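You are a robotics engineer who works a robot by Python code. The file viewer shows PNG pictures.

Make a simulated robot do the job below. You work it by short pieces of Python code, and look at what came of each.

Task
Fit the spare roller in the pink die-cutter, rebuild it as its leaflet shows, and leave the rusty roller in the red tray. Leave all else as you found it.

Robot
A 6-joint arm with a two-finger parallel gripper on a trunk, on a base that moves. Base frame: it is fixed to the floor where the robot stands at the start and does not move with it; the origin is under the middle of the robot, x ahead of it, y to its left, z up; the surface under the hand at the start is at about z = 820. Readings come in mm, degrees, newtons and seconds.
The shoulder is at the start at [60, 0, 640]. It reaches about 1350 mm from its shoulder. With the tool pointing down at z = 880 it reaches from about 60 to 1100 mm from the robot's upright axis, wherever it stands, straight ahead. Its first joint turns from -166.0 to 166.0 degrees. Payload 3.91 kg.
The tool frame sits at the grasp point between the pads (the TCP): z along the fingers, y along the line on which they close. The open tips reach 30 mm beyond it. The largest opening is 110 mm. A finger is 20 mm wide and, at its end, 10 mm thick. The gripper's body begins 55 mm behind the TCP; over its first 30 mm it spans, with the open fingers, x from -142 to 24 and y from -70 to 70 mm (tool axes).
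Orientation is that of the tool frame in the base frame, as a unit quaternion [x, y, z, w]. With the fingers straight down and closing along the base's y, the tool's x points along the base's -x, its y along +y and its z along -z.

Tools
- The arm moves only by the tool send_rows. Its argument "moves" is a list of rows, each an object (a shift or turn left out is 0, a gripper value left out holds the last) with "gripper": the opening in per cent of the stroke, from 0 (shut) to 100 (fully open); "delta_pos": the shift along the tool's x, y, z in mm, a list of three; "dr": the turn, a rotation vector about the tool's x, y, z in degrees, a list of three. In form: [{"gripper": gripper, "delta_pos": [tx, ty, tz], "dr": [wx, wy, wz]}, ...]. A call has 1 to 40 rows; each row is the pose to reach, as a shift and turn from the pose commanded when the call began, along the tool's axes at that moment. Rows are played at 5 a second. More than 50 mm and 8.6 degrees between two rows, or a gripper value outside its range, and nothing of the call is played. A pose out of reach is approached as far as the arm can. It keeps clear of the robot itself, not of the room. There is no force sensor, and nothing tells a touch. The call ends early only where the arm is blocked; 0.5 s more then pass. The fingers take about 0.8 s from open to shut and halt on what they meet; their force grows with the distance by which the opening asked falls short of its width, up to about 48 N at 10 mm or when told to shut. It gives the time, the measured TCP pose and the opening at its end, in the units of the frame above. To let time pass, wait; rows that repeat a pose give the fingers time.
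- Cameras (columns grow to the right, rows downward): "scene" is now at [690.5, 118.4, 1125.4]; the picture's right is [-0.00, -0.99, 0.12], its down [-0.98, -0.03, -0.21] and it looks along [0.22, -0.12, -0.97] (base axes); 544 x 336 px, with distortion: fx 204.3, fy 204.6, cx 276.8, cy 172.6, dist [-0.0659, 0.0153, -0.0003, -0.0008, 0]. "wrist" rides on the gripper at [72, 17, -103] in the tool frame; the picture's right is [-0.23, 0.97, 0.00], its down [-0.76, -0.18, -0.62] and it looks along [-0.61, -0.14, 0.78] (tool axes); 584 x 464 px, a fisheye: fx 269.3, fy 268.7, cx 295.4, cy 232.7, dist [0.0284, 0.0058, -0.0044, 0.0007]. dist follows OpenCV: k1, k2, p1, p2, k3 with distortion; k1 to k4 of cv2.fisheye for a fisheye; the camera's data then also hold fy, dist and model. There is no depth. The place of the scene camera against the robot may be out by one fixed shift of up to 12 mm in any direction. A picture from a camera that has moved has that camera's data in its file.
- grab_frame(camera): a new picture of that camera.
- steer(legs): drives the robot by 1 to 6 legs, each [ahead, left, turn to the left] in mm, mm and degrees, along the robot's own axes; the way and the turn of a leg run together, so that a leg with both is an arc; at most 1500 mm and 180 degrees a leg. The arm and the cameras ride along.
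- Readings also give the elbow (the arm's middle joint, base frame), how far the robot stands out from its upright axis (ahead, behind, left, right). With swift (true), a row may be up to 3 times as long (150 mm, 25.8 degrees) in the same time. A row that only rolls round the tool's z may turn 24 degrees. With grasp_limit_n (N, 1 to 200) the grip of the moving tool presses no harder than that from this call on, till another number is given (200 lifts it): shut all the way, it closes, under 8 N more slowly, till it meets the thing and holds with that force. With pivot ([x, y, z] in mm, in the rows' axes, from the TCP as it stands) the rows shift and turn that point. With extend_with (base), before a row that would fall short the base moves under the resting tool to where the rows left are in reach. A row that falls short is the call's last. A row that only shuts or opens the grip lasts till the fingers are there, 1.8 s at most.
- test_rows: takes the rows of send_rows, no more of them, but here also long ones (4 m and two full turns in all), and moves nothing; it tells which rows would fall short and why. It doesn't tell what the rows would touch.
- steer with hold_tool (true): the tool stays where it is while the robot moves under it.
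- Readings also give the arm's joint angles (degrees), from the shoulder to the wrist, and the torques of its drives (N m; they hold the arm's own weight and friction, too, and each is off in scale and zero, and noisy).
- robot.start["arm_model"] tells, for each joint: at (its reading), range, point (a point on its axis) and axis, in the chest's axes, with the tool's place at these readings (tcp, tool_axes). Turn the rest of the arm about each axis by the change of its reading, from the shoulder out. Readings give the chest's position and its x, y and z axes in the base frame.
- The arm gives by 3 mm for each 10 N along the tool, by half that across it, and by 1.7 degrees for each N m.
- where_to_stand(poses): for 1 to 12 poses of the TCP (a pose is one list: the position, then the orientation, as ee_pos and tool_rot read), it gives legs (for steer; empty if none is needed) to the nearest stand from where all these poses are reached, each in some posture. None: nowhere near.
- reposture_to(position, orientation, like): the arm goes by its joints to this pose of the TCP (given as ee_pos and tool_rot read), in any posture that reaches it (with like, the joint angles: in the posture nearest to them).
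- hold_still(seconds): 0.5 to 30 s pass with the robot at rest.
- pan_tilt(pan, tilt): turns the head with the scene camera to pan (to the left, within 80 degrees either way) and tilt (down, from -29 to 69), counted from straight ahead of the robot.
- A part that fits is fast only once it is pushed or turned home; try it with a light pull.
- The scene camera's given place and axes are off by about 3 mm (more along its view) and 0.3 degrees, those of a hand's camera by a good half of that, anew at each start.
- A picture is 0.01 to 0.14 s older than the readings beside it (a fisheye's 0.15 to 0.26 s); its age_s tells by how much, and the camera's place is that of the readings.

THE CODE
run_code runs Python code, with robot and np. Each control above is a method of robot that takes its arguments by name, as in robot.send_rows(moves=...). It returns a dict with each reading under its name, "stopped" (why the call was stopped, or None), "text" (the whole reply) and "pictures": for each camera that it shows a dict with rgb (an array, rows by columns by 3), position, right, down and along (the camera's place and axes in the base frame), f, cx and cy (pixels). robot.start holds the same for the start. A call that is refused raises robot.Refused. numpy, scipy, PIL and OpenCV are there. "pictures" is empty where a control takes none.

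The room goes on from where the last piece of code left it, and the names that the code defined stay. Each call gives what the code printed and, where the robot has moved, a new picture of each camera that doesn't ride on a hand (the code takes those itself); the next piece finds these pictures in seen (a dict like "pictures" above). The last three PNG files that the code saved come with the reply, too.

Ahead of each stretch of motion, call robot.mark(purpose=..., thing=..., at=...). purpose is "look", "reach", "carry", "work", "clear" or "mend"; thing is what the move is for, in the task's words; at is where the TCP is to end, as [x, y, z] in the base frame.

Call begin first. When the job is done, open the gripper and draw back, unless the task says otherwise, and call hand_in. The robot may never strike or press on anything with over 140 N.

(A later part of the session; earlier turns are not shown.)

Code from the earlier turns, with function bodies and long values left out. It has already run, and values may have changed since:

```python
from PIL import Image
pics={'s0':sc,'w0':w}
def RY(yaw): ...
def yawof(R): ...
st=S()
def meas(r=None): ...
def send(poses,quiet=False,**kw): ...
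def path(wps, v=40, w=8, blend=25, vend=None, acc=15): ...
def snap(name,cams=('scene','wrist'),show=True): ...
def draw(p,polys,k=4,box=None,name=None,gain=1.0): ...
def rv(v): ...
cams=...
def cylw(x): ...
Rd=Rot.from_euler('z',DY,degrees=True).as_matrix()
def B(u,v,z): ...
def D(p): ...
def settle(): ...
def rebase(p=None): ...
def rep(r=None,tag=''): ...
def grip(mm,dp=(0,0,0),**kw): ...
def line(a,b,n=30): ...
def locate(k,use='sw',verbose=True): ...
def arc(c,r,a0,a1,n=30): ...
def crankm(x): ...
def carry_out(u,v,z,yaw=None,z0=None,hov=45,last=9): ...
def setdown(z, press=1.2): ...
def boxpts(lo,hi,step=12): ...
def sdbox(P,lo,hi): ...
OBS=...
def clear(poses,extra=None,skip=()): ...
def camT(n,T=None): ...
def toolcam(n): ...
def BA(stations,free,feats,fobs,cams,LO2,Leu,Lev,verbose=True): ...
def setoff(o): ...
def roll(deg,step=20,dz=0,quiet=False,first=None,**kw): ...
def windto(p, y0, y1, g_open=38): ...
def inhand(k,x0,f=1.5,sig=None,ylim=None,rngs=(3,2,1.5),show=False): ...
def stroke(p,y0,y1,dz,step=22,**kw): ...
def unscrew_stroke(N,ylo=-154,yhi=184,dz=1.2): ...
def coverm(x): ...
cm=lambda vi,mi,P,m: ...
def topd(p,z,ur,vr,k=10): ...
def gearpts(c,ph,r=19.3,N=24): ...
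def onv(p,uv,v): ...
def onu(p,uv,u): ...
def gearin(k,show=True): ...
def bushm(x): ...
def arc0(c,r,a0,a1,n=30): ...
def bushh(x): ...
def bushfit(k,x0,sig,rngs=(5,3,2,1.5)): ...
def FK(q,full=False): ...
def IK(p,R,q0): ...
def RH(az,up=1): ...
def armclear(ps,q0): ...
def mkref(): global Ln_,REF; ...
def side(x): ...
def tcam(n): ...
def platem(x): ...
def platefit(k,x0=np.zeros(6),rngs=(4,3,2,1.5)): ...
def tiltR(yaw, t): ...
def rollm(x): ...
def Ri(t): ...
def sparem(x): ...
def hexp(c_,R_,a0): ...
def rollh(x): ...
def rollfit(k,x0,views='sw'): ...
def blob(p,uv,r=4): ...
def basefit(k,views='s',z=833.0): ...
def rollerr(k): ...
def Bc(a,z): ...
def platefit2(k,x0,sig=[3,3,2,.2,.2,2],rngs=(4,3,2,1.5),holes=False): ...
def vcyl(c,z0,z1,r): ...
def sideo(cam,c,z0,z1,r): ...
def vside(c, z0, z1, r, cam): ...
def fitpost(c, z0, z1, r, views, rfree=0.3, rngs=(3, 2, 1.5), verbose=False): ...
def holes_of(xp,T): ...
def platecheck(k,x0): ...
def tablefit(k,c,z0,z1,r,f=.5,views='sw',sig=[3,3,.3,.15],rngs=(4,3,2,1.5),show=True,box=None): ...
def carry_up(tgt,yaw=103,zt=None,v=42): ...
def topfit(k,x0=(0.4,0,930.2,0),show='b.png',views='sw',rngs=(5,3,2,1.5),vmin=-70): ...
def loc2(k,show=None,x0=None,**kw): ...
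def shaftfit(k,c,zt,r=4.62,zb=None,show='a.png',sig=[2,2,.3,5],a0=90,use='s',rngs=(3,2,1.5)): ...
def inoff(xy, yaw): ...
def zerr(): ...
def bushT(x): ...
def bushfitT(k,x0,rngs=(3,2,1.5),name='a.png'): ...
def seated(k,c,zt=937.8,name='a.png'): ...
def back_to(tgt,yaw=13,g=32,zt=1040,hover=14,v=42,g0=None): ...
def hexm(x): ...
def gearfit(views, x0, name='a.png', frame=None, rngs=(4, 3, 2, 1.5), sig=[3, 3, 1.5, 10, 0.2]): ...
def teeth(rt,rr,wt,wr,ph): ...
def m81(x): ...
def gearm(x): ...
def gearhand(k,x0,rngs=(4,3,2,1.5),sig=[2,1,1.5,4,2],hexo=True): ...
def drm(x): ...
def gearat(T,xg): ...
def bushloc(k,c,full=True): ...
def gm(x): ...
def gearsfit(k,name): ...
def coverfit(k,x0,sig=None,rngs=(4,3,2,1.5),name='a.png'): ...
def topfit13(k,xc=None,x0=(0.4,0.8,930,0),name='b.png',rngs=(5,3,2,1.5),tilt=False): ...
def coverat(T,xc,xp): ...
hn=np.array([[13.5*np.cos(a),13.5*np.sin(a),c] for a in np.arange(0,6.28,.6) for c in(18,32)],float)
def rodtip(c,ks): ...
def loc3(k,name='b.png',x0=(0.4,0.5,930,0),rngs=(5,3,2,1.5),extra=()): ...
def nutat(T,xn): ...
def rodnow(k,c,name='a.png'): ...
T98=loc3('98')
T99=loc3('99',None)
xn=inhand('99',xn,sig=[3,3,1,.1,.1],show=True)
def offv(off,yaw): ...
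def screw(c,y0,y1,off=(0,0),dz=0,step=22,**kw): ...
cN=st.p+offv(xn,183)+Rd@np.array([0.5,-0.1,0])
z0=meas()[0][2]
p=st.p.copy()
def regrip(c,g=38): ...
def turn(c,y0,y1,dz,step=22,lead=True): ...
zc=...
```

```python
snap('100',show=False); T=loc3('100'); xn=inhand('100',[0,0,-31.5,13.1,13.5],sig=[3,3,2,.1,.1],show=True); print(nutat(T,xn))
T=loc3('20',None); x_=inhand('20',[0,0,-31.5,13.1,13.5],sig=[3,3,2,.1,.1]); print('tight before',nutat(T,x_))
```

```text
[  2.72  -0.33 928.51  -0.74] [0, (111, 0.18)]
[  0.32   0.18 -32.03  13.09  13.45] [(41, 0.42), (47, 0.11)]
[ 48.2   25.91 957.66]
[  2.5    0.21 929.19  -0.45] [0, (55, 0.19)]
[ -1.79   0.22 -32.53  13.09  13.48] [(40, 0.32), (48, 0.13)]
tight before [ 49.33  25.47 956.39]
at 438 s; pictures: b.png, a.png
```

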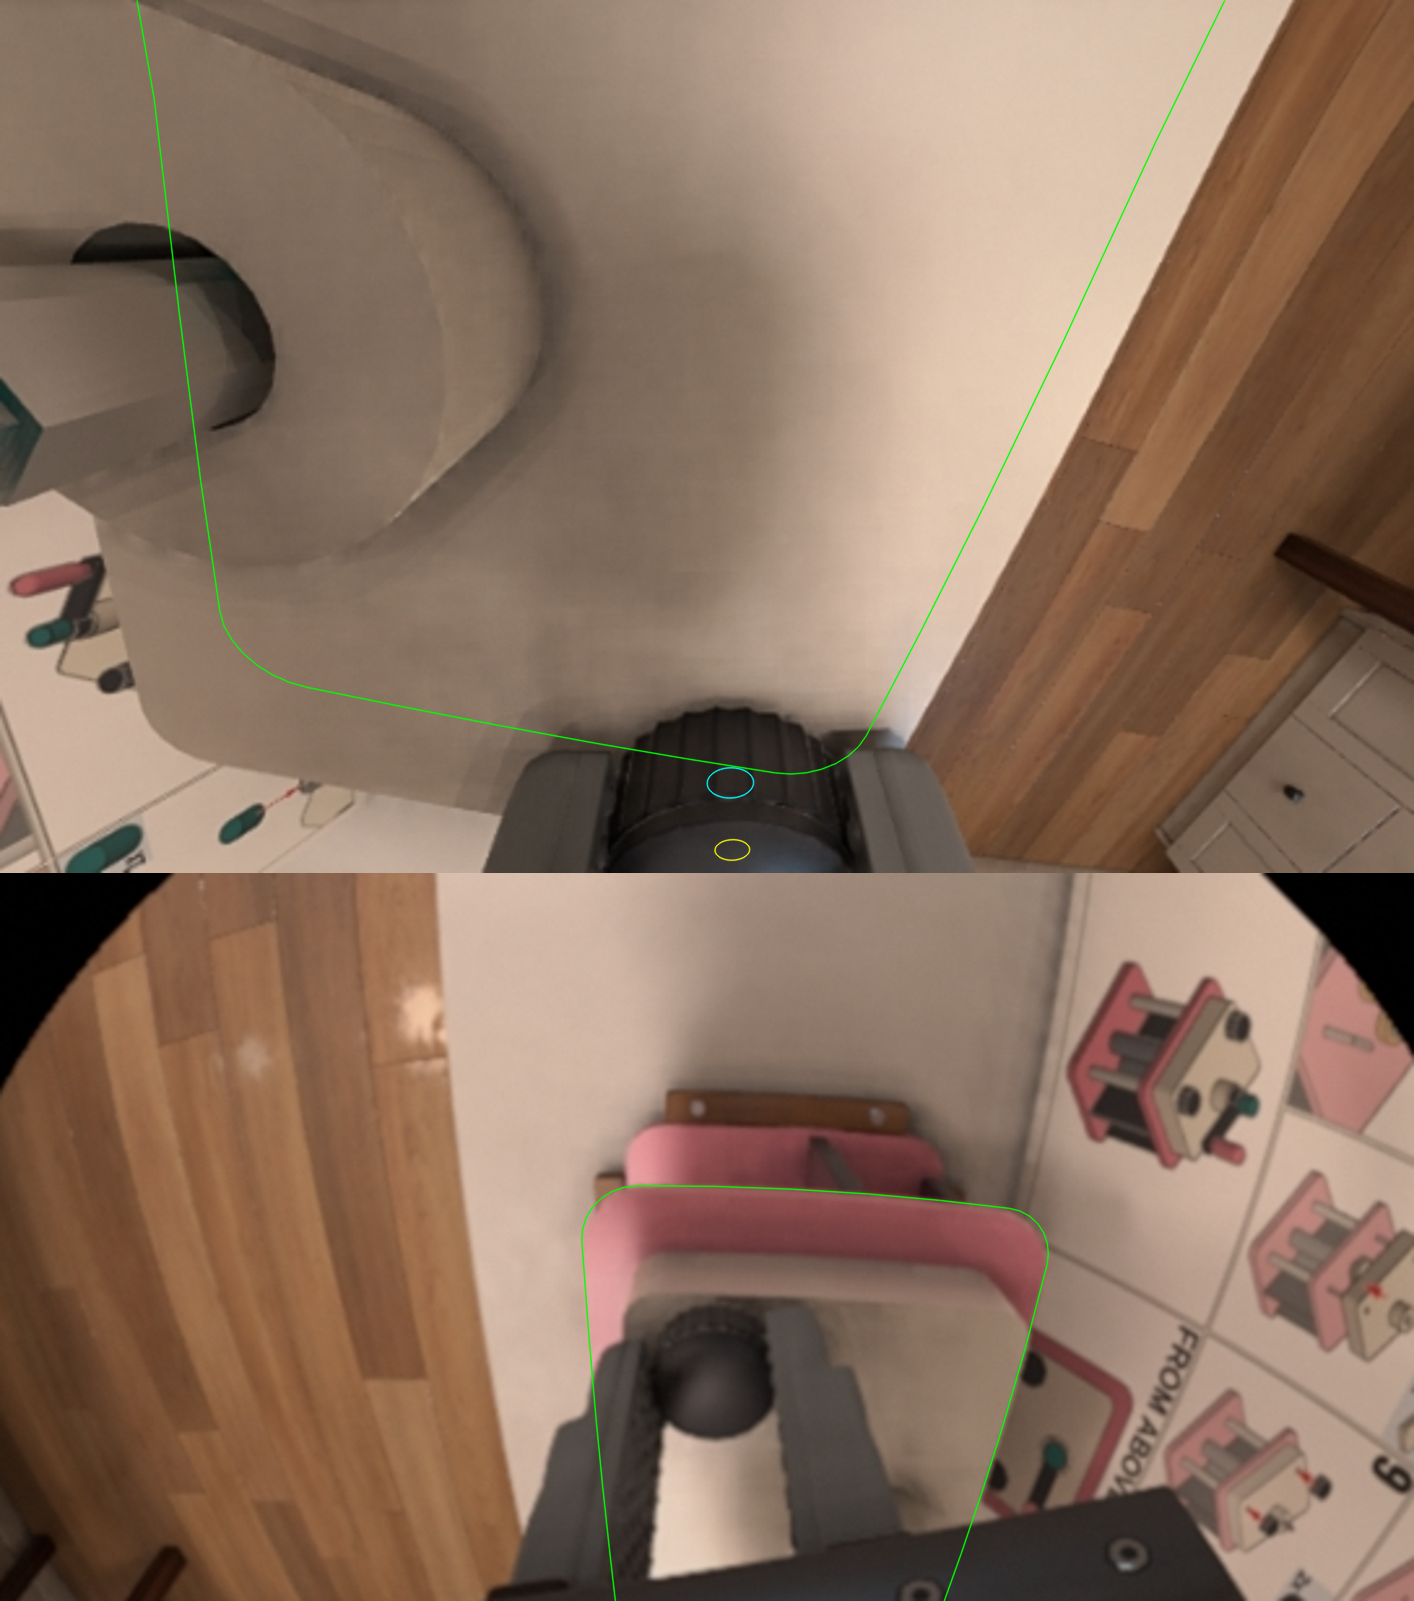

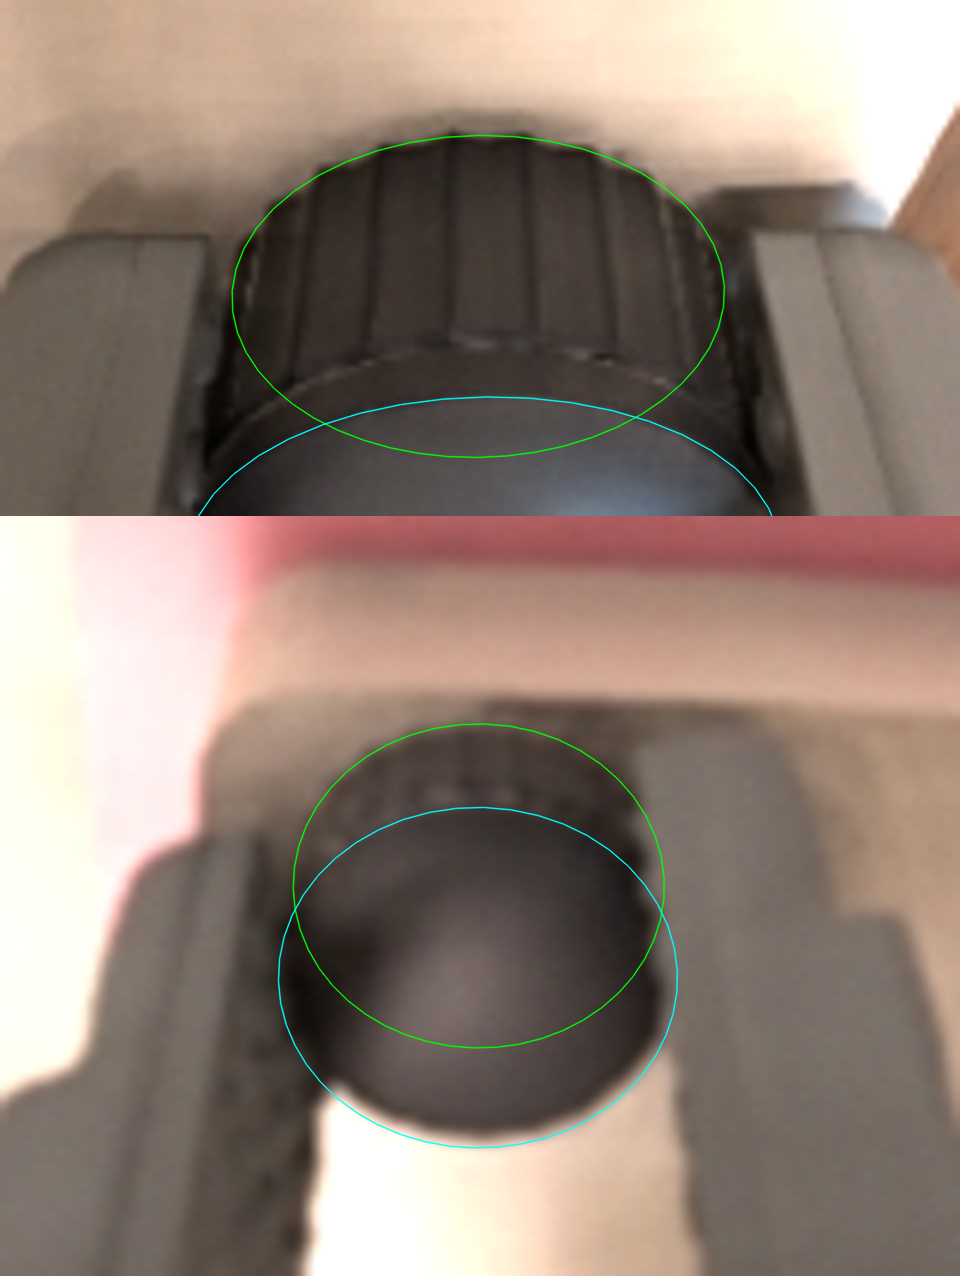

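```python
def creep(c,y,yend,step=44,lim=0.3):
    while y>yend+1:
        y1=max(yend,y-step); n=int(np.ceil((y-y1)/22))
        send([(c,RY(a),0) for a in np.linspace(y,y1,n+1)[1:]],True); y=y1
        r=st.r; print(round(y),'j7',r['joint angles'][-1],'tq',r['joint torques'][-1],r['joint torques'][3],'yaw err %.1f'%((yawof(meas()[1])-y+180)%360-180),r['opening'],r['clock'])
        if r['joint torques'][-1]>lim: return y,True
    return y,False
c=B(52.5,26.3,988.0); regrip(c); rep(tag='grip')
turn(c,183,-109,-0.9)
y,hit=(-109,True) if st.r['joint torques'][-1]>0.3 else creep(st.p.copy(),-109,-153)
if not hit:
    c=B(52.5,26.3,987.4); regrip(c); rep(tag='grip')
    send([(c,RY(175),0)],True)
    y,hit=creep(c-[0,0,0.5],175,-153)
print(y,hit)
```

```text
grip t 442.8 uvz [ 51.   26.9 989.2] err [-1.5  0.6  1.2] pure [-1.5  0.6  1.2] yaw -176.8 rerr [0.23 0.12 0.21] open 26.9 q [-14.6, 17.0, 0.0, 77.4, 0.1, 85.3, -168.5] tq [-0.62, -39.68, -0.17, -20.39, -0.01, 0.05, -0.03] 
 t 446.1 uvz [ 51.   25.7 988.2] err [-1.5 -0.6  1.1] pure [-1.5 -0.6  1.1] yaw -109.0 rerr [ 0.16 -0.03  0.04] open 26.9 q [-14.6, 17.0, 0.0, 77.4, 0.1, 85.4, 123.6] tq [-1.42, -39.61, -0.72, -20.22, -0.34, 0.37, 0.01] 
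-153 j7 167.7 tq 0.02 -21.33 yaw err 0.1 26.9 447.0
grip t 451.7 uvz [ 51.1  27.1 988.3] err [-1.4  0.8  0.9] pure [-1.4  0.8  0.9] yaw -177.0 rerr [ 0.    0.   -0.02] open 25.1 q [-14.7, 17.0, 0.0, 77.4, -0.1, 85.4, -168.2] tq [0.18, -40.31, -0.44, -20.29, -0.57, 0.39, 0.14] 
131 j7 -116.0 tq -0.08 -20.01 yaw err -0.3 25.1 453.2
87 j7 -72.5 tq 0.23 -18.93 yaw err 0.2 25.1 454.1
43 j7 -28.9 tq 0.38 -19.36 yaw err 0.6 25.1 455.2
43 True
at 455 s; pictures: scene
```

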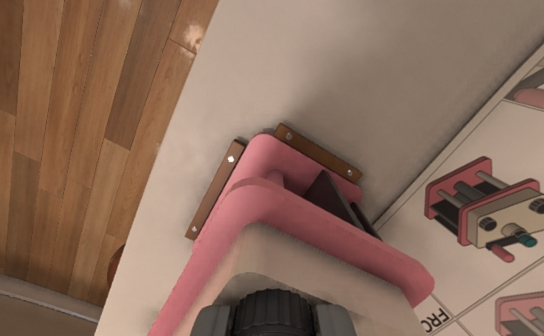

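```python
rep()
snap('101',show=False); T=loc3('101',None); xn=inhand('101',[0,0,-31.8,13.1,13.5],sig=[3,3,2,.1,.1]); print(nutat(T,xn))
c=st.p.copy()
send([(c,RY(33),0)]); snap('102',show=False)
ims=[draw(pics['s'+k],[],8,(215,280,325,336),gain=2.5) for k in('101','102')]
Image.fromarray(np.vstack(ims)).save('a.png')
```

```text
t 455.2 uvz [ 51.5  27.3 987.9] err [-1.  1.  1.] pure [-1.  1.  1.] yaw 43.6 rerr [0.   0.   0.58] open 25.1 q [-14.7, 17.0, 0.0, 77.4, -0.1, 85.4, -28.9] tq [-2.1, -41.0, -0.91, -19.36, -0.04, 0.82, 0.38] 
[  1.54   1.32 929.52  -0.66] [(173, 0.17), (88, 0.1)]
[ -0.29   0.17 -32.74  13.1   13.51] [(37, 0.28), (46, 0.15)]
[ 50.06  25.97 955.84]
 t 455.8 uvz [ 51.3  27.2 987.9] err [-1.2  0.9  1. ] pure [-1.2  0.9  1. ] yaw 33.8 rerr [-0.14  0.08  0.83] open 25.1 q [-14.7, 17.0, 0.0, 77.4, -0.1, 85.4, -19.2] tq [-0.59, -40.8, -0.38, -19.71, 0.11, 0.46, 0.47]
at 456 s; pictures: scene, a.png
```

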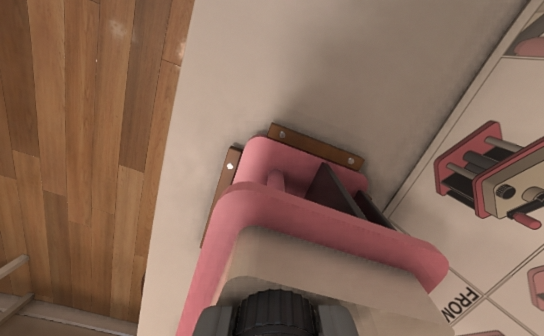

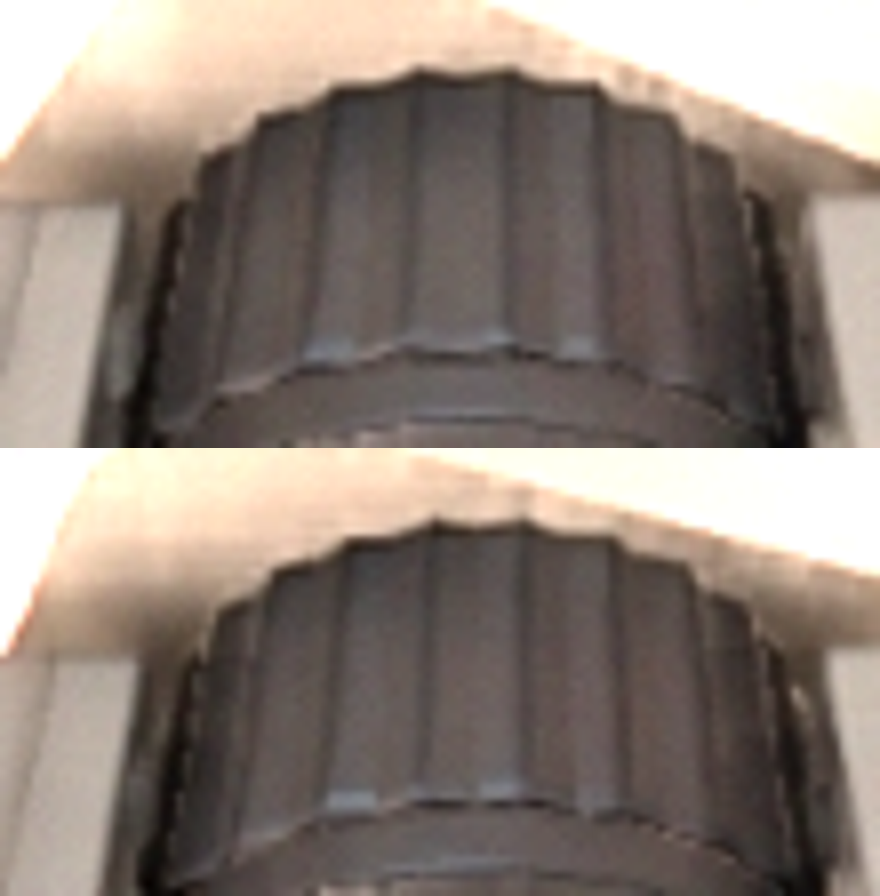

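```python
y,hit=creep(c,33,-42,step=15,lim=0.75)
snap('103',show=False)
ims=[draw(pics['s'+k],[],8,(215,280,325,336),gain=2.5) for k in('102','103')]
Image.fromarray(np.vstack(ims)).save('a.png'); rep()
```

```text
18 j7 -4.3 tq 0.4 -19.15 yaw err 1.0 25.6 456.4
3 j7 10.6 tq 0.6 -21.84 yaw err 1.2 25.8 457.0
-12 j7 26.3 tq 0.37 -21.65 yaw err 0.5 26.8 457.6
-27 j7 41.8 tq 0.09 -20.65 yaw err 0.0 25.7 458.3
-42 j7 55.7 tq 0.63 -21.01 yaw err 1.0 25.6 459.0
 t 459.0 uvz [ 51.   26.6 987.6] err [-1.5  0.3  0.7] pure [-1.5  0.3  0.7] yaw -41.0 rerr [-0.07  0.15  1.04] open 25.6 q [-14.8, 16.9, 0.0, 77.4, 0.0, 85.5, 55.7] tq [0.75, -42.14, -0.04, -21.01, -0.56, 0.33, 0.63]
at 459 s; pictures: scene, a.png
```

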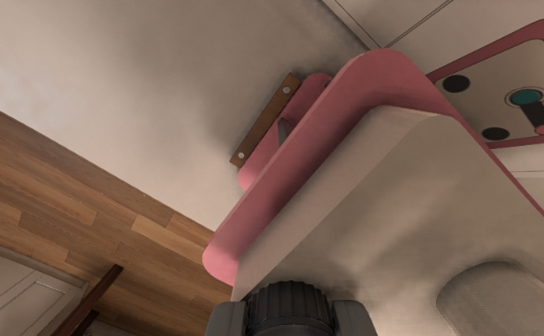

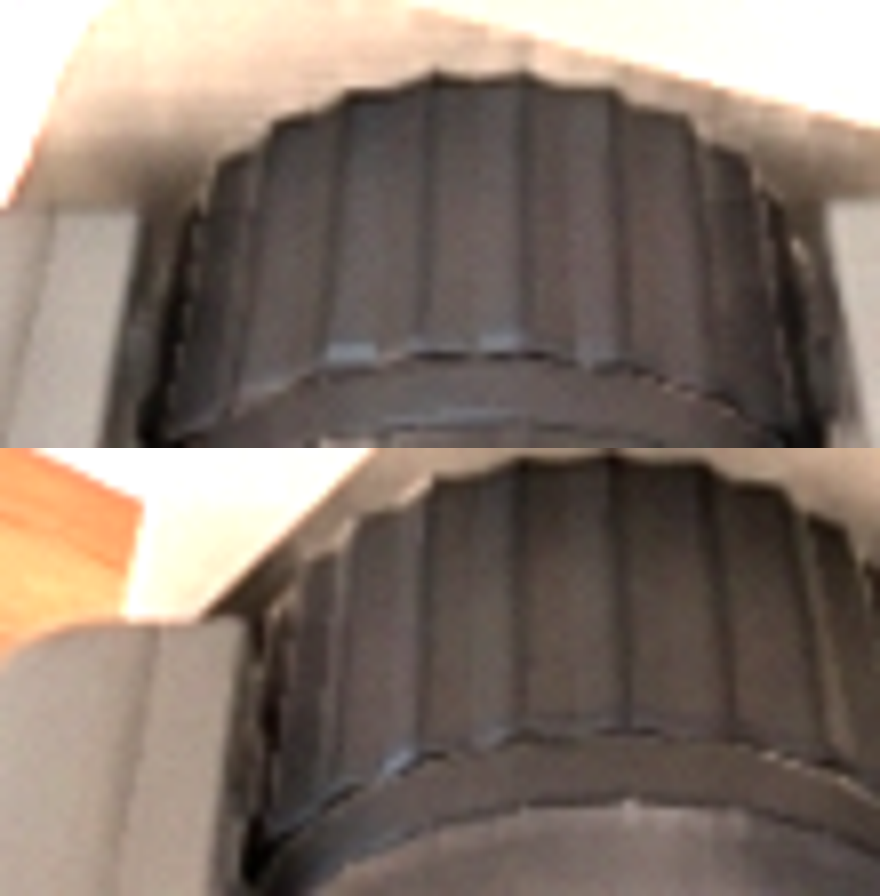

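```python
for c_ in 'sw': cams[c_+'96']=camT(c_+'96')
nN=tablefit('96',(-262,-184.5),820.4,833.5,13.55,f=1.5,show=False,views='s',sig=[3,3,.1,.1])
robot.mark(purpose='clear',thing='nut',at=list(B(51,26,1040)))
grip(38)
setoff((-2.6,-0.3,0.8))
nn=B((nN[0]-261.63)/2,(nN[1]-185.23)/2,851.8); p=D(st.p)
wps=[(B(p[0],p[1],1042),None,None),(B(-130,0,1042),5,39),(B(-268,-90,990),13,39),(nn+[-3,0,65],13,39),(nn,13,39)]
ps=path(wps,v=44,w=8,blend=25,vend=7,acc=14)
print(len(ps),clear(ps[2:-2]),armclear(ps,st.r['joint angles']))
robot.mark(purpose='reach',thing='nut',at=list(nn))
send(ps); settle(); snap('104',show=False)
xn=inhand('104',[0,0,-31.5,13.1,13.55],sig=[3,3,1,.1,.1],show=True,rngs=(5,3,2,1.5))
```

```text
[-261.84 -185.05   -0.15   13.23] [(204, 0.29)]
 t 459.8 uvz [ 50.7  26.  988. ] err [-1.8 -0.4  1.1] pure [-1.8 -0.4  1.1] yaw -42.1 rerr [-0.13  0.3  -0.09] open 37.6 q [-14.7, 17.0, 0.0, 77.4, 0.0, 85.6, 56.8] tq [-2.03, -40.18, -0.49, -21.85, -0.26, -0.03, 0.06] 
19 [(('head', 'leaf'), 19), (('fing', 'shaft'), 20), (('fing', 'table'), 22), (('fing', 'boss'), 37), (('fing', 'rodF'), 47), (('fing', 'rodN'), 47)] ({'leaf': 78}, array([-15., -12.,   0.,  73.,  -0.,  66., -22.]), array([  9.,  17.,   0., 120.,   0.,  90.,  57.]))
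 t 464.6 uvz [-261.3 -184.4  852.9] err [0.5 0.7 1.1] pure [-2.1  0.4  1.9] yaw 13.0 rerr [-0.13  0.1  -0.03] open 38.1 q [9.3, -7.0, 0.0, 120.2, -0.1, 66.8, -22.2] tq [-2.08, -15.71, -0.01, -20.65, -0.17, -0.07, 0.07] 
[ -0.6    0.39 -34.08  13.08  13.52] [(37, 0.31), (48, 0.11)]
at 465 s; pictures: scene, a.png
```

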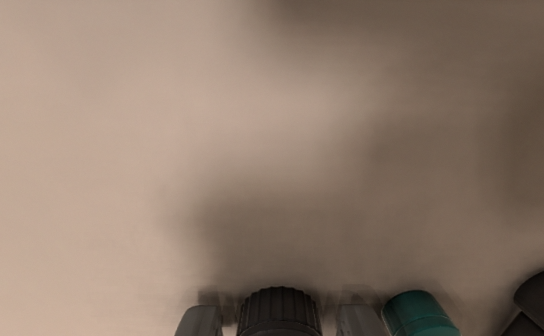

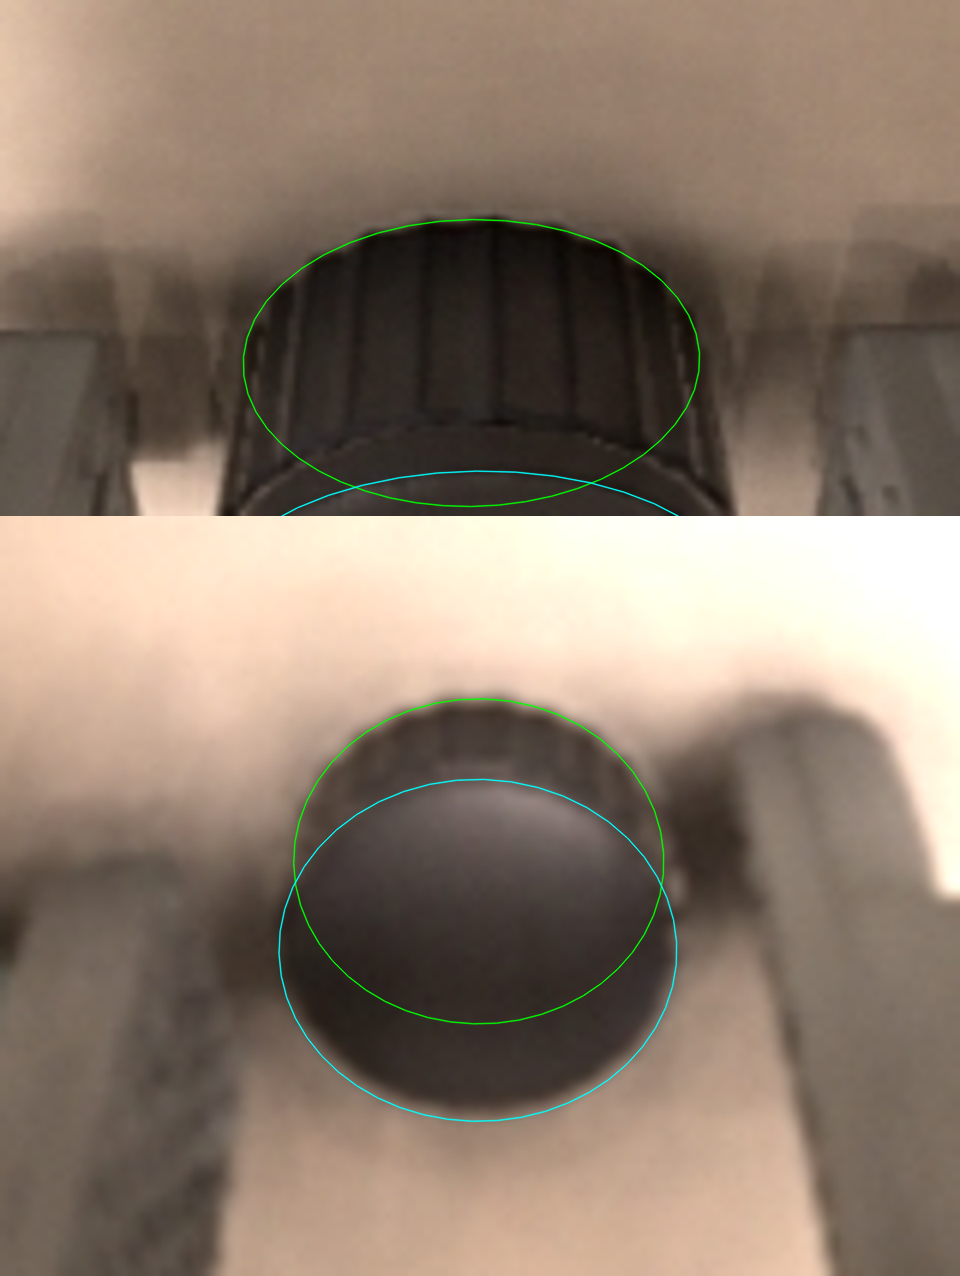

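```python
p=st.p+Rd@np.array([-0.5,0.3,-2.0])
send([(p,st.R,st.g),(p,st.R,0)],grasp_limit_n=200)
OBS['nutF']=((36,12,956),(64,40,970))
setoff((-3.2,0.4,1.4))
p=D(st.p)
wps=[(B(p[0]-2,p[1],p[2]+55),None,None),(B(-272,-95,975),20,None),(B(-200,0,1025),75,None),(B(-110,35,1032),140,None),(B(-50,26.3,1026),181,None),(B(-50,26.3,1009),183.3,None)]
ps=path(wps,v=42,w=8.3,blend=20,vend=10,acc=12)
print(len(ps),clear(ps[2:-1],extra=hn),armclear(ps,st.r['joint angles']))
robot.mark(purpose='carry',thing='nut',at=list(B(-50,26.3,992)))
send(ps); settle(); rep(); snap('105',show=False)
xn=inhand('105',[0,0,-32,13.1,13.55],sig=[3,3,1,.1,.1]); T105=loc3('105'); print(nutat(T105,xn))
xr=rodnow('105',(-49.8,26.2))
```

```text
t 465.7 uvz [-261.7 -184.3  851.2] err [0.6 0.5 1.4] pure [-2.   0.2  2.2] yaw 13.0 rerr [-0.13  0.1  -0.03] open 25.2 q [9.2, -7.1, 0.0, 120.6, -0.2, 66.5, -22.0] tq [-1.01, -14.51, -0.32, -20.11, 0.02, -0.06, 0.14] 
27 [(('head', 'leaf'), 22), (('held', 'rodN'), 24), (('fing', 'rodN'), 24), (('held', 'cov'), 30), (('fing', 'cov'), 32), (('held', 'boss'), 36)] ({}, array([ -16.,  -13.,    0.,   87.,   -0.,   67., -168.]), array([  9.,   7.,   0., 120.,   0.,  86., -20.]))
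 t 471.8 uvz [ -49.6   27.  1008.3] err [ 0.4  0.8 -0.7] pure [-2.8  1.2  0.7] yaw -177.0 rerr [ 0.22  0.24 -0.32] open 25.2 q [-15.0, 7.1, 0.0, 88.4, 0.2, 84.3, -168.1] tq [-1.49, -30.6, 0.28, -21.35, -0.04, 0.23, 0.07] 
 t 472.3 uvz [ -49.6   27.  1008.3] err [ 0.4  0.8 -0.7] pure [-2.8  1.2  0.7] yaw -177.0 rerr [ 0.22  0.24 -0.32] open 25.2 q [-15.0, 7.1, 0.0, 88.4, 0.2, 84.3, -168.1] tq [-1.56, -30.72, -0.78, -20.95, -0.12, 0.25, 0.09] 
[  0.1    0.14 -31.23  13.08  13.45] [(41, 0.35), (48, 0.11)]
[ -0.26  -0.51 930.24  -0.71] [(166, 0.17), (116, 0.41)]
[-49.16  27.58 977.03]
[-49.68  26.54 -50.52  27.18] [(4, 0.55), (4, 0.17), (10, 0.13)]
at 472 s; pictures: scene, b.png, a.png
```

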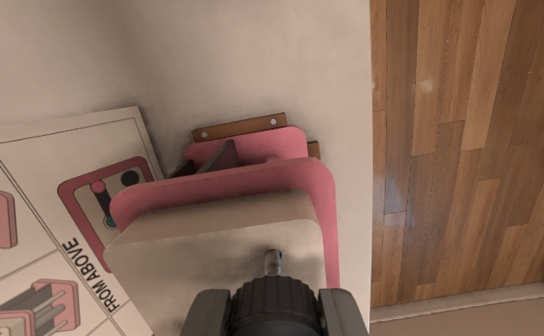

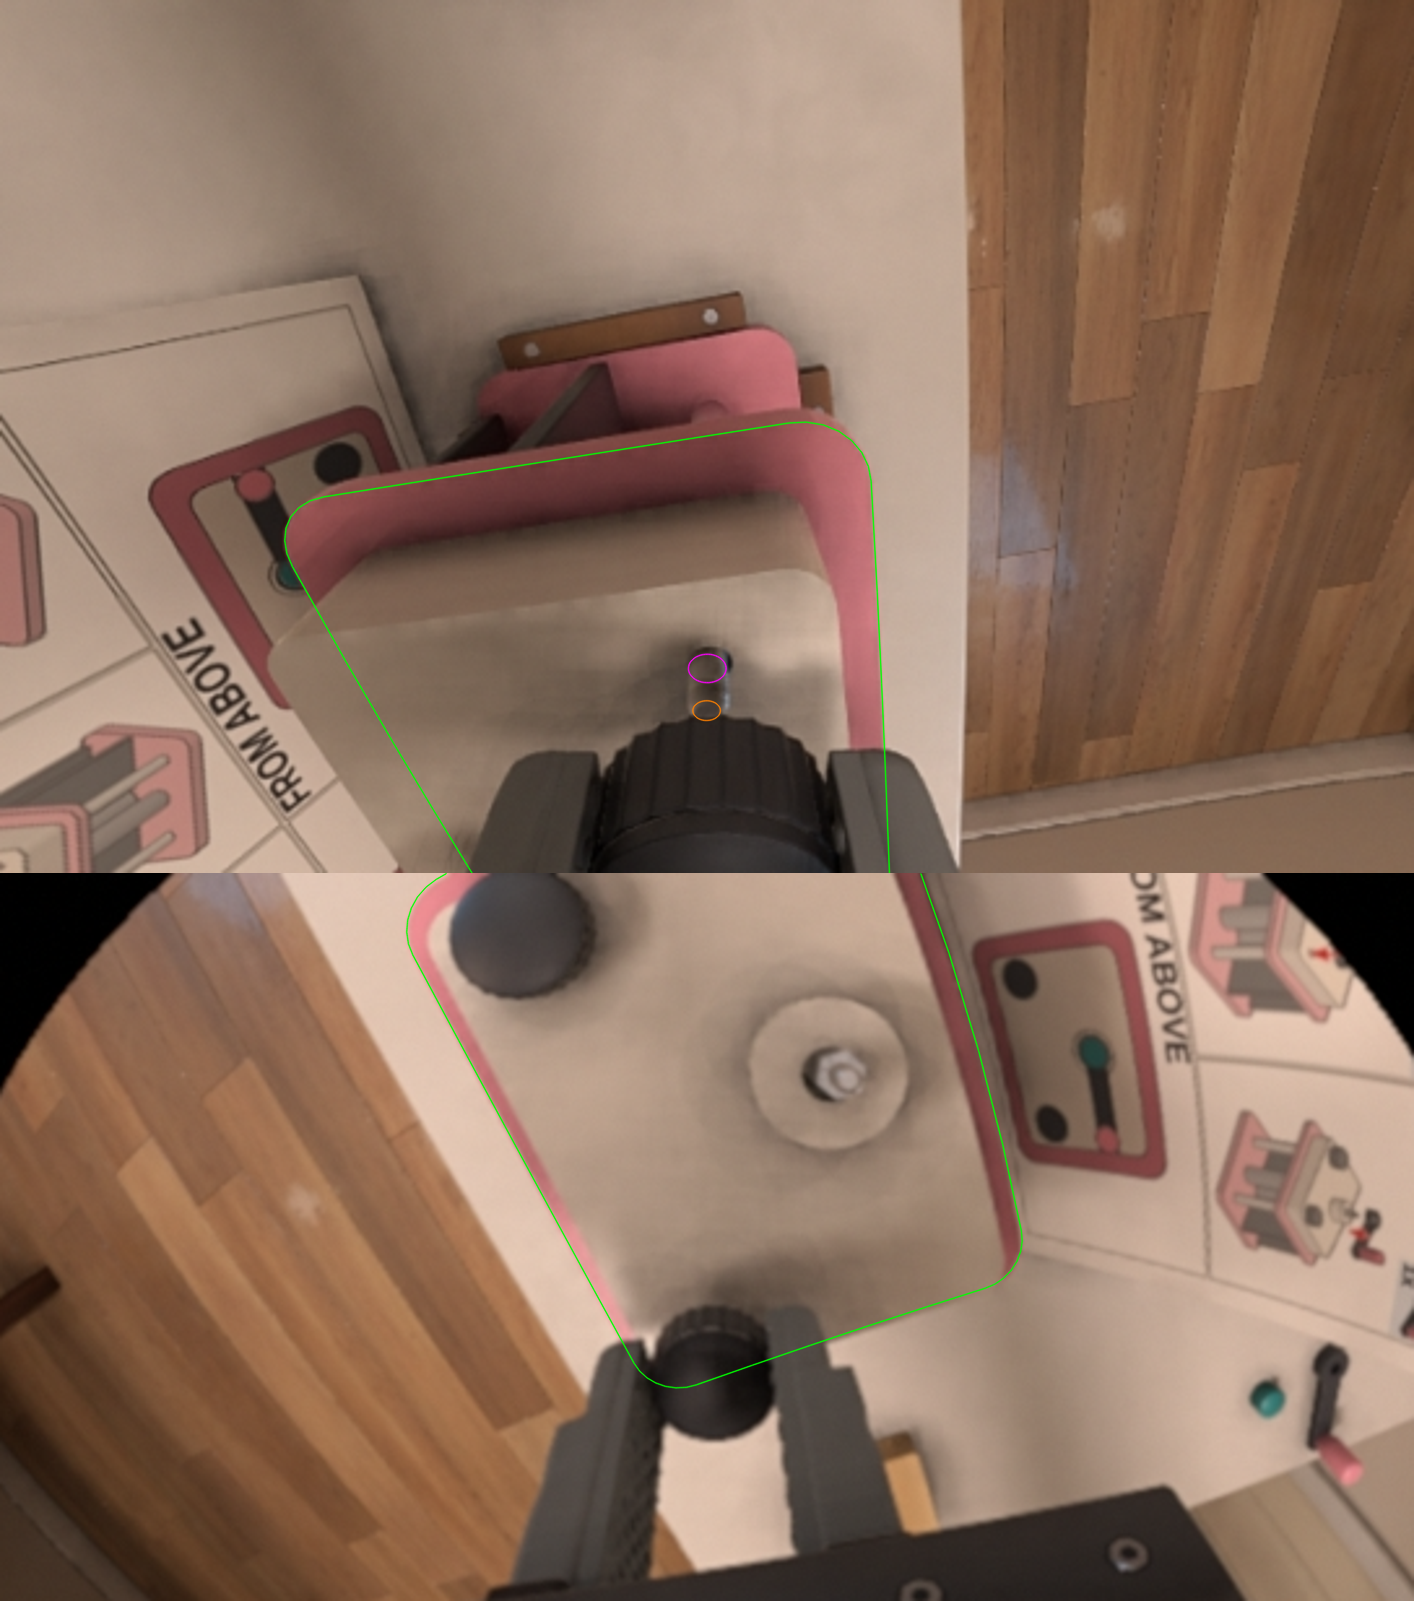

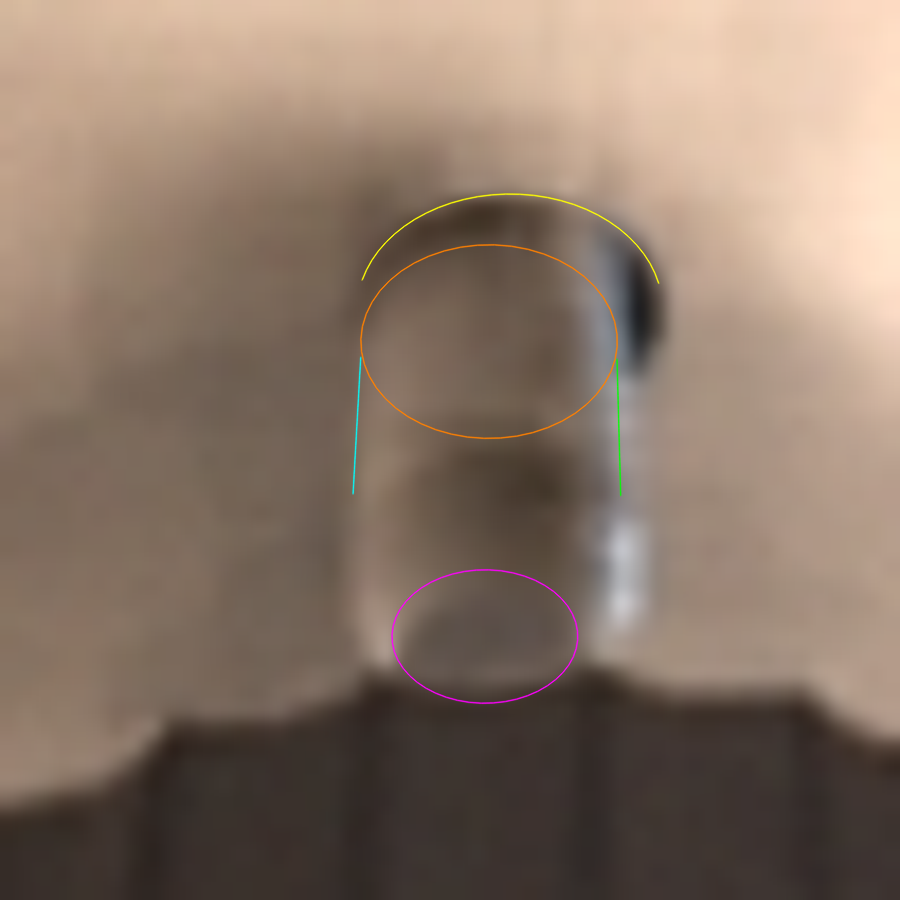

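```python
robot.mark(purpose='work',thing='nut',at=list(B(-49.7,26.8,988)))
rebase(T105[0]); p=st.p+Rd@np.array([-0.55,-0.75,0])
send([(p+[0,0,-z],st.R,0) for z in(3.5,7.5,10.3)])
settle(); snap('106',show=False); T106=loc3('106',None,x0=(0,0,930,-0.6)); e=nutat(T106,xn); print(e)
rebase(T106[0]); p=st.p+Rd@np.array([(-49.7-e[0])*.85,(26.8-e[1])*.85,0]); dz=e[2]-959.2
send([(p+[0,0,-z],st.R,0) for z in np.linspace(0,dz,6)[1:]])
settle(); rep(); snap('107',show=False); T107=loc3('107',None,x0=(0,0,930,-0.6))
xn=inhand('107',xn,sig=[3,3,1,.1,.1],show=True); print(nutat(T107,xn))
```

```text
t 473.3 uvz [-49.3  26.9 998.8] err [0.2 0.1 0.8] pure [-2.   1.7  1.5] yaw -177.0 rerr [ 0.22  0.24 -0.32] open 25.2 q [-14.9, 7.1, 0.0, 89.4, 0.2, 83.4, -168.1] tq [-1.23, -31.41, 0.07, -21.59, -0.14, 0.08, 0.04] 
[  0.47   0.39 929.76  -0.66] [(166, 0.22), (144, 0.22)]
[-49.5   26.6  968.11]
 t 474.9 uvz [-49.   26.4 990.4] err [ 0.4 -0.3 -0. ] pure [-1.5  1.1  2. ] yaw -177.0 rerr [ 0.46  0.01 -0.32] open 25.2 q [-14.8, 7.1, 0.0, 90.2, 0.4, 82.5, -168.3] tq [-0.69, -29.28, -0.07, -19.27, -0.41, -0.23, 0.03] 
 t 475.4 uvz [-49.   26.4 990.4] err [ 0.4 -0.3 -0. ] pure [-1.5  1.1  2. ] yaw -177.0 rerr [ 0.46  0.01 -0.32] open 25.2 q [-14.8, 7.1, 0.0, 90.2, 0.4, 82.5, -168.3] tq [-1.03, -28.9, 0.06, -19.61, -0.74, -0.14, 0.03] 
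[  0.96  -0.06 929.12  -0.45] [(177, 0.18), (84, 0.44)]
[  0.25   0.22 -31.55  13.09  13.42] [(37, 0.48), (46, 0.14)]
[-49.82  26.54 959.93]
at 475 s; pictures: scene, a.png
```

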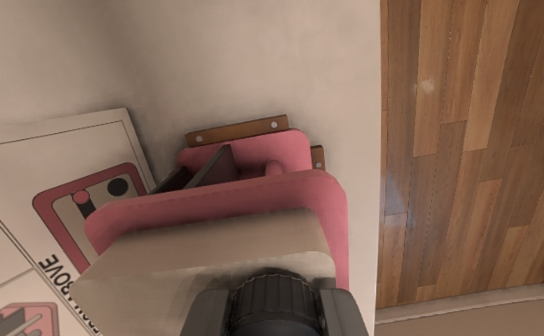

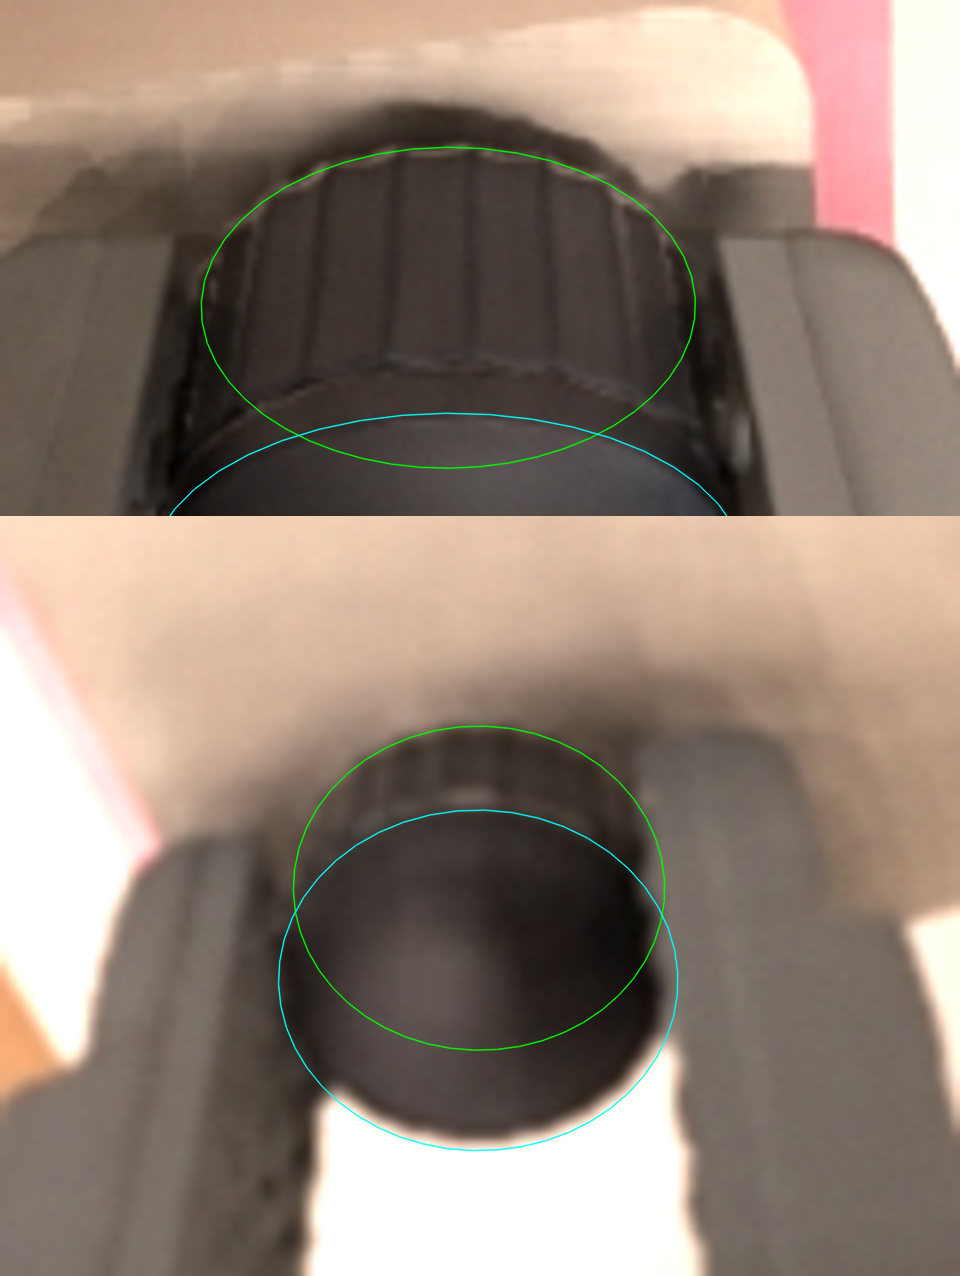

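```python
cN=st.p+offv(xn,183.3)+Rd@np.array([0,0,-0.3])
screw(cN,183.3,-153,xn[:2],dz=-1.0)
z0=meas()[0][2]
p=st.p.copy(); send([(p+[0,0,3],st.R,0),(p+[0,0,5.0],st.R,0)])
rise=meas()[0][2]-z0; print('rise under pull',rise)
st.p=st.p+st.off; st.off=np.zeros(3); print(D(st.p))
if rise<1.2 and st.r['joint torques'][3]<-23:
    zc=989.6
    for k in(2,3):
        c=B(-47.3,25.5,zc); regrip(c); rep(tag='grip')
        turn(c,183,-153,-1.2); zc-=0.93
        if st.r['joint torques'][-1]>0.3: break
```

```text
t 479.1 uvz [-49.7  26.9 990.6] err [-0.2  0.   1.5] pure [-2.1  1.5  3.5] yaw -153.0 rerr [ 0.03 -0.11 -0.04] open 25.1 q [-15.0, 7.1, 0.0, 90.3, 0.0, 82.3, 168.0] tq [-1.48, -28.57, -0.46, -19.68, -0.25, -0.03, 0.04] 
 t 479.7 uvz [-49.7  26.9 990.7] err [-0.2  0.  -3.4] pure [-2.1  1.5 -1.4] yaw -153.1 rerr [ 0.16 -0.2  -0.07] open 25.1 q [-15.0, 7.0, 0.0, 90.4, 0.1, 82.2, 168.0] tq [0.18, -35.04, -0.41, -24.57, -0.51, 0.42, -0.07] 
rise under pull 0.10000000000002274
[-47.61  25.42 992.09]
grip t 485.2 uvz [-49.6  25.8 990. ] err [-2.3  0.3  0.4] pure [-2.3  0.3  0.4] yaw -176.8 rerr [-0.24  0.22  0.21] open 26.7 q [-15.0, 7.1, 0.0, 90.2, -0.1, 82.7, -168.2] tq [-1.38, -30.92, -0.41, -21.98, -0.25, 0.06, 0.07] 
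 t 488.9 uvz [-49.1  25.7 990.3] err [-1.8  0.2  1.9] pure [-1.8  0.2  1.9] yaw -152.9 rerr [-0.2  -0.16  0.07] open 26.7 q [-15.0, 7.0, 0.0, 90.4, -0.2, 82.3, 168.0] tq [-0.84, -29.61, 0.07, -21.09, -0.55, -0.35, 0.12] 
grip t 493.6 uvz [-49.8  26.2 989.8] err [-2.5  0.7  1.1] pure [-2.5  0.7  1.1] yaw -177.1 rerr [ 0.24 -0.22 -0.14] open 25.6 q [-14.8, 7.0, 0.0, 90.4, 0.2, 82.2, -168.0] tq [0.03, -31.24, -0.07, -20.93, -0.34, 0.04, 0.01] 
 t 497.3 uvz [-49.7  26.5 988.9] err [-2.4  1.   1.4] pure [-2.4  1.   1.4] yaw -153.0 rerr [ 0.17 -0.2  -0.04] open 25.1 q [-14.9, 7.0, 0.0, 90.5, 0.1, 82.0, 167.9] tq [-0.36, -30.7, 0.23, -18.14, -0.68, 0.71, -0.03]
at 497 s; pictures: scene
```

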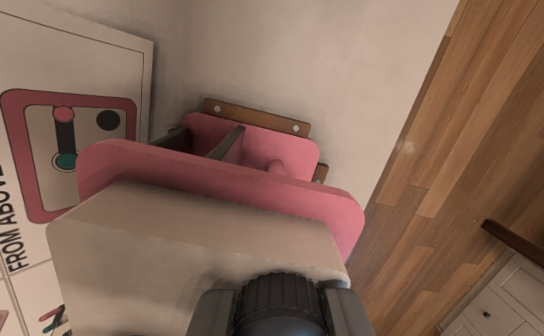

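```python
c=B(-47.3,25.4,988.0); regrip(c); rep(tag='grip')
turn(c,183,-109,-0.9)
y,hit=(-109,True) if st.r['joint torques'][-1]>0.3 else creep(st.p.copy(),-109,-153)
if not hit:
    c=B(-47.3,25.4,987.5); regrip(c); rep(tag='grip')
    send([(c,RY(175),0),(c-[0,0,.2],RY(153),0),(c-[0,0,.4],RY(131),0)])
    y,hit=creep(c-[0,0,0.5],131,-153,step=33,lim=0.4)
print(y,hit)
snap('108',show=False); T=loc3('108',None,x0=(0,0,930,-0.6)); xn=inhand('108',[0,0,-31.8,13.1,13.5],sig=[3,3,2,.1,.1]); print(nutat(T,xn))
```

```text
grip t 501.9 uvz [-49.9  25.4 988.7] err [-2.6 -0.   0.7] pure [-2.6 -0.   0.7] yaw -176.8 rerr [0.23 0.12 0.21] open 26.7 q [-14.8, 7.1, 0.0, 90.4, 0.2, 82.3, -168.4] tq [-1.15, -30.88, -0.29, -20.94, -0.35, 0.29, -0.01] 
 t 505.2 uvz [-49.2  26.8 988.9] err [-2.   1.4  1.8] pure [-2.   1.4  1.8] yaw -108.8 rerr [-0.04  0.25  0.2 ] open 26.1 q [-14.9, 7.2, 0.0, 90.4, -0.1, 82.5, 123.8] tq [-0.62, -30.02, -0.21, -20.85, -0.5, 0.44, -0.04] 
-153 j7 167.9 tq -0.05 -20.84 yaw err -0.0 26.1 506.0
grip t 510.9 uvz [-48.4  26.3 988.6] err [-1.1  0.9  1.1] pure [-1.1  0.9  1.1] yaw -177.1 rerr [ 0.11  0.12 -0.14] open 25.7 q [-14.9, 7.1, 0.0, 90.4, 0.1, 82.4, -168.0] tq [-1.33, -30.74, -0.29, -20.1, -0.14, -0.03, -0.07] 
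 t 512.0 uvz [-48.5  26.2 988.4] err [-1.2  0.8  1.3] pure [-1.2  0.8  1.3] yaw 131.2 rerr [0.2  0.16 0.23] open 25.7 q [-14.8, 7.0, 0.0, 90.5, 0.2, 82.2, -116.4] tq [1.31, -30.55, -0.5, -20.54, -0.8, 0.55, -0.01] 
98 j7 -83.3 tq 0.1 -20.76 yaw err 0.0 25.7 512.8
65 j7 -50.2 tq 0.2 -20.82 yaw err 0.1 25.7 513.7
32 j7 -17.7 tq 0.42 -21.49 yaw err 0.6 25.7 514.5
32 True
[ -1.97   0.77 928.64  -0.34] [(138, 0.14), (65, 0.4)]
[ -0.16   0.13 -32.54  13.1   13.5 ] [(36, 0.26), (45, 0.11)]
[-47.18  26.01 957.91]
at 515 s; pictures: scene
```

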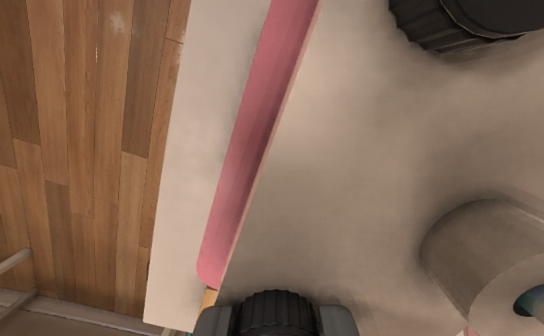

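```python
c=st.p.copy(); y=32; o0=st.r['opening']
for i in range(4):
    y-=14; send([(c,RY(y),0)],True); r=st.r
    print(y,'tq',r['joint torques'][-1],'yaw err %.1f'%((yawof(meas()[1])-y+180)%360-180),r['opening'])
    if abs(r['opening']-o0)>0.55: break
rep(); snap('109')
```

```text
18 tq 0.48 yaw err 0.9 25.7
4 tq 0.58 yaw err 1.2 25.7
-10 tq 0.4 yaw err 0.7 26.8
 t 516.4 uvz [-48.4  26.2 987.9] err [-1.1  0.8  0.9] pure [-1.1  0.8  0.9] yaw -9.3 rerr [0.02 0.23 0.71] open 26.8 q [-14.9, 7.2, 0.0, 90.4, 0.0, 82.4, 24.2] tq [-0.63, -31.65, -0.44, -22.23, -0.81, 0.17, 0.4]
at 516 s; pictures: scene, s.png, w.png
```

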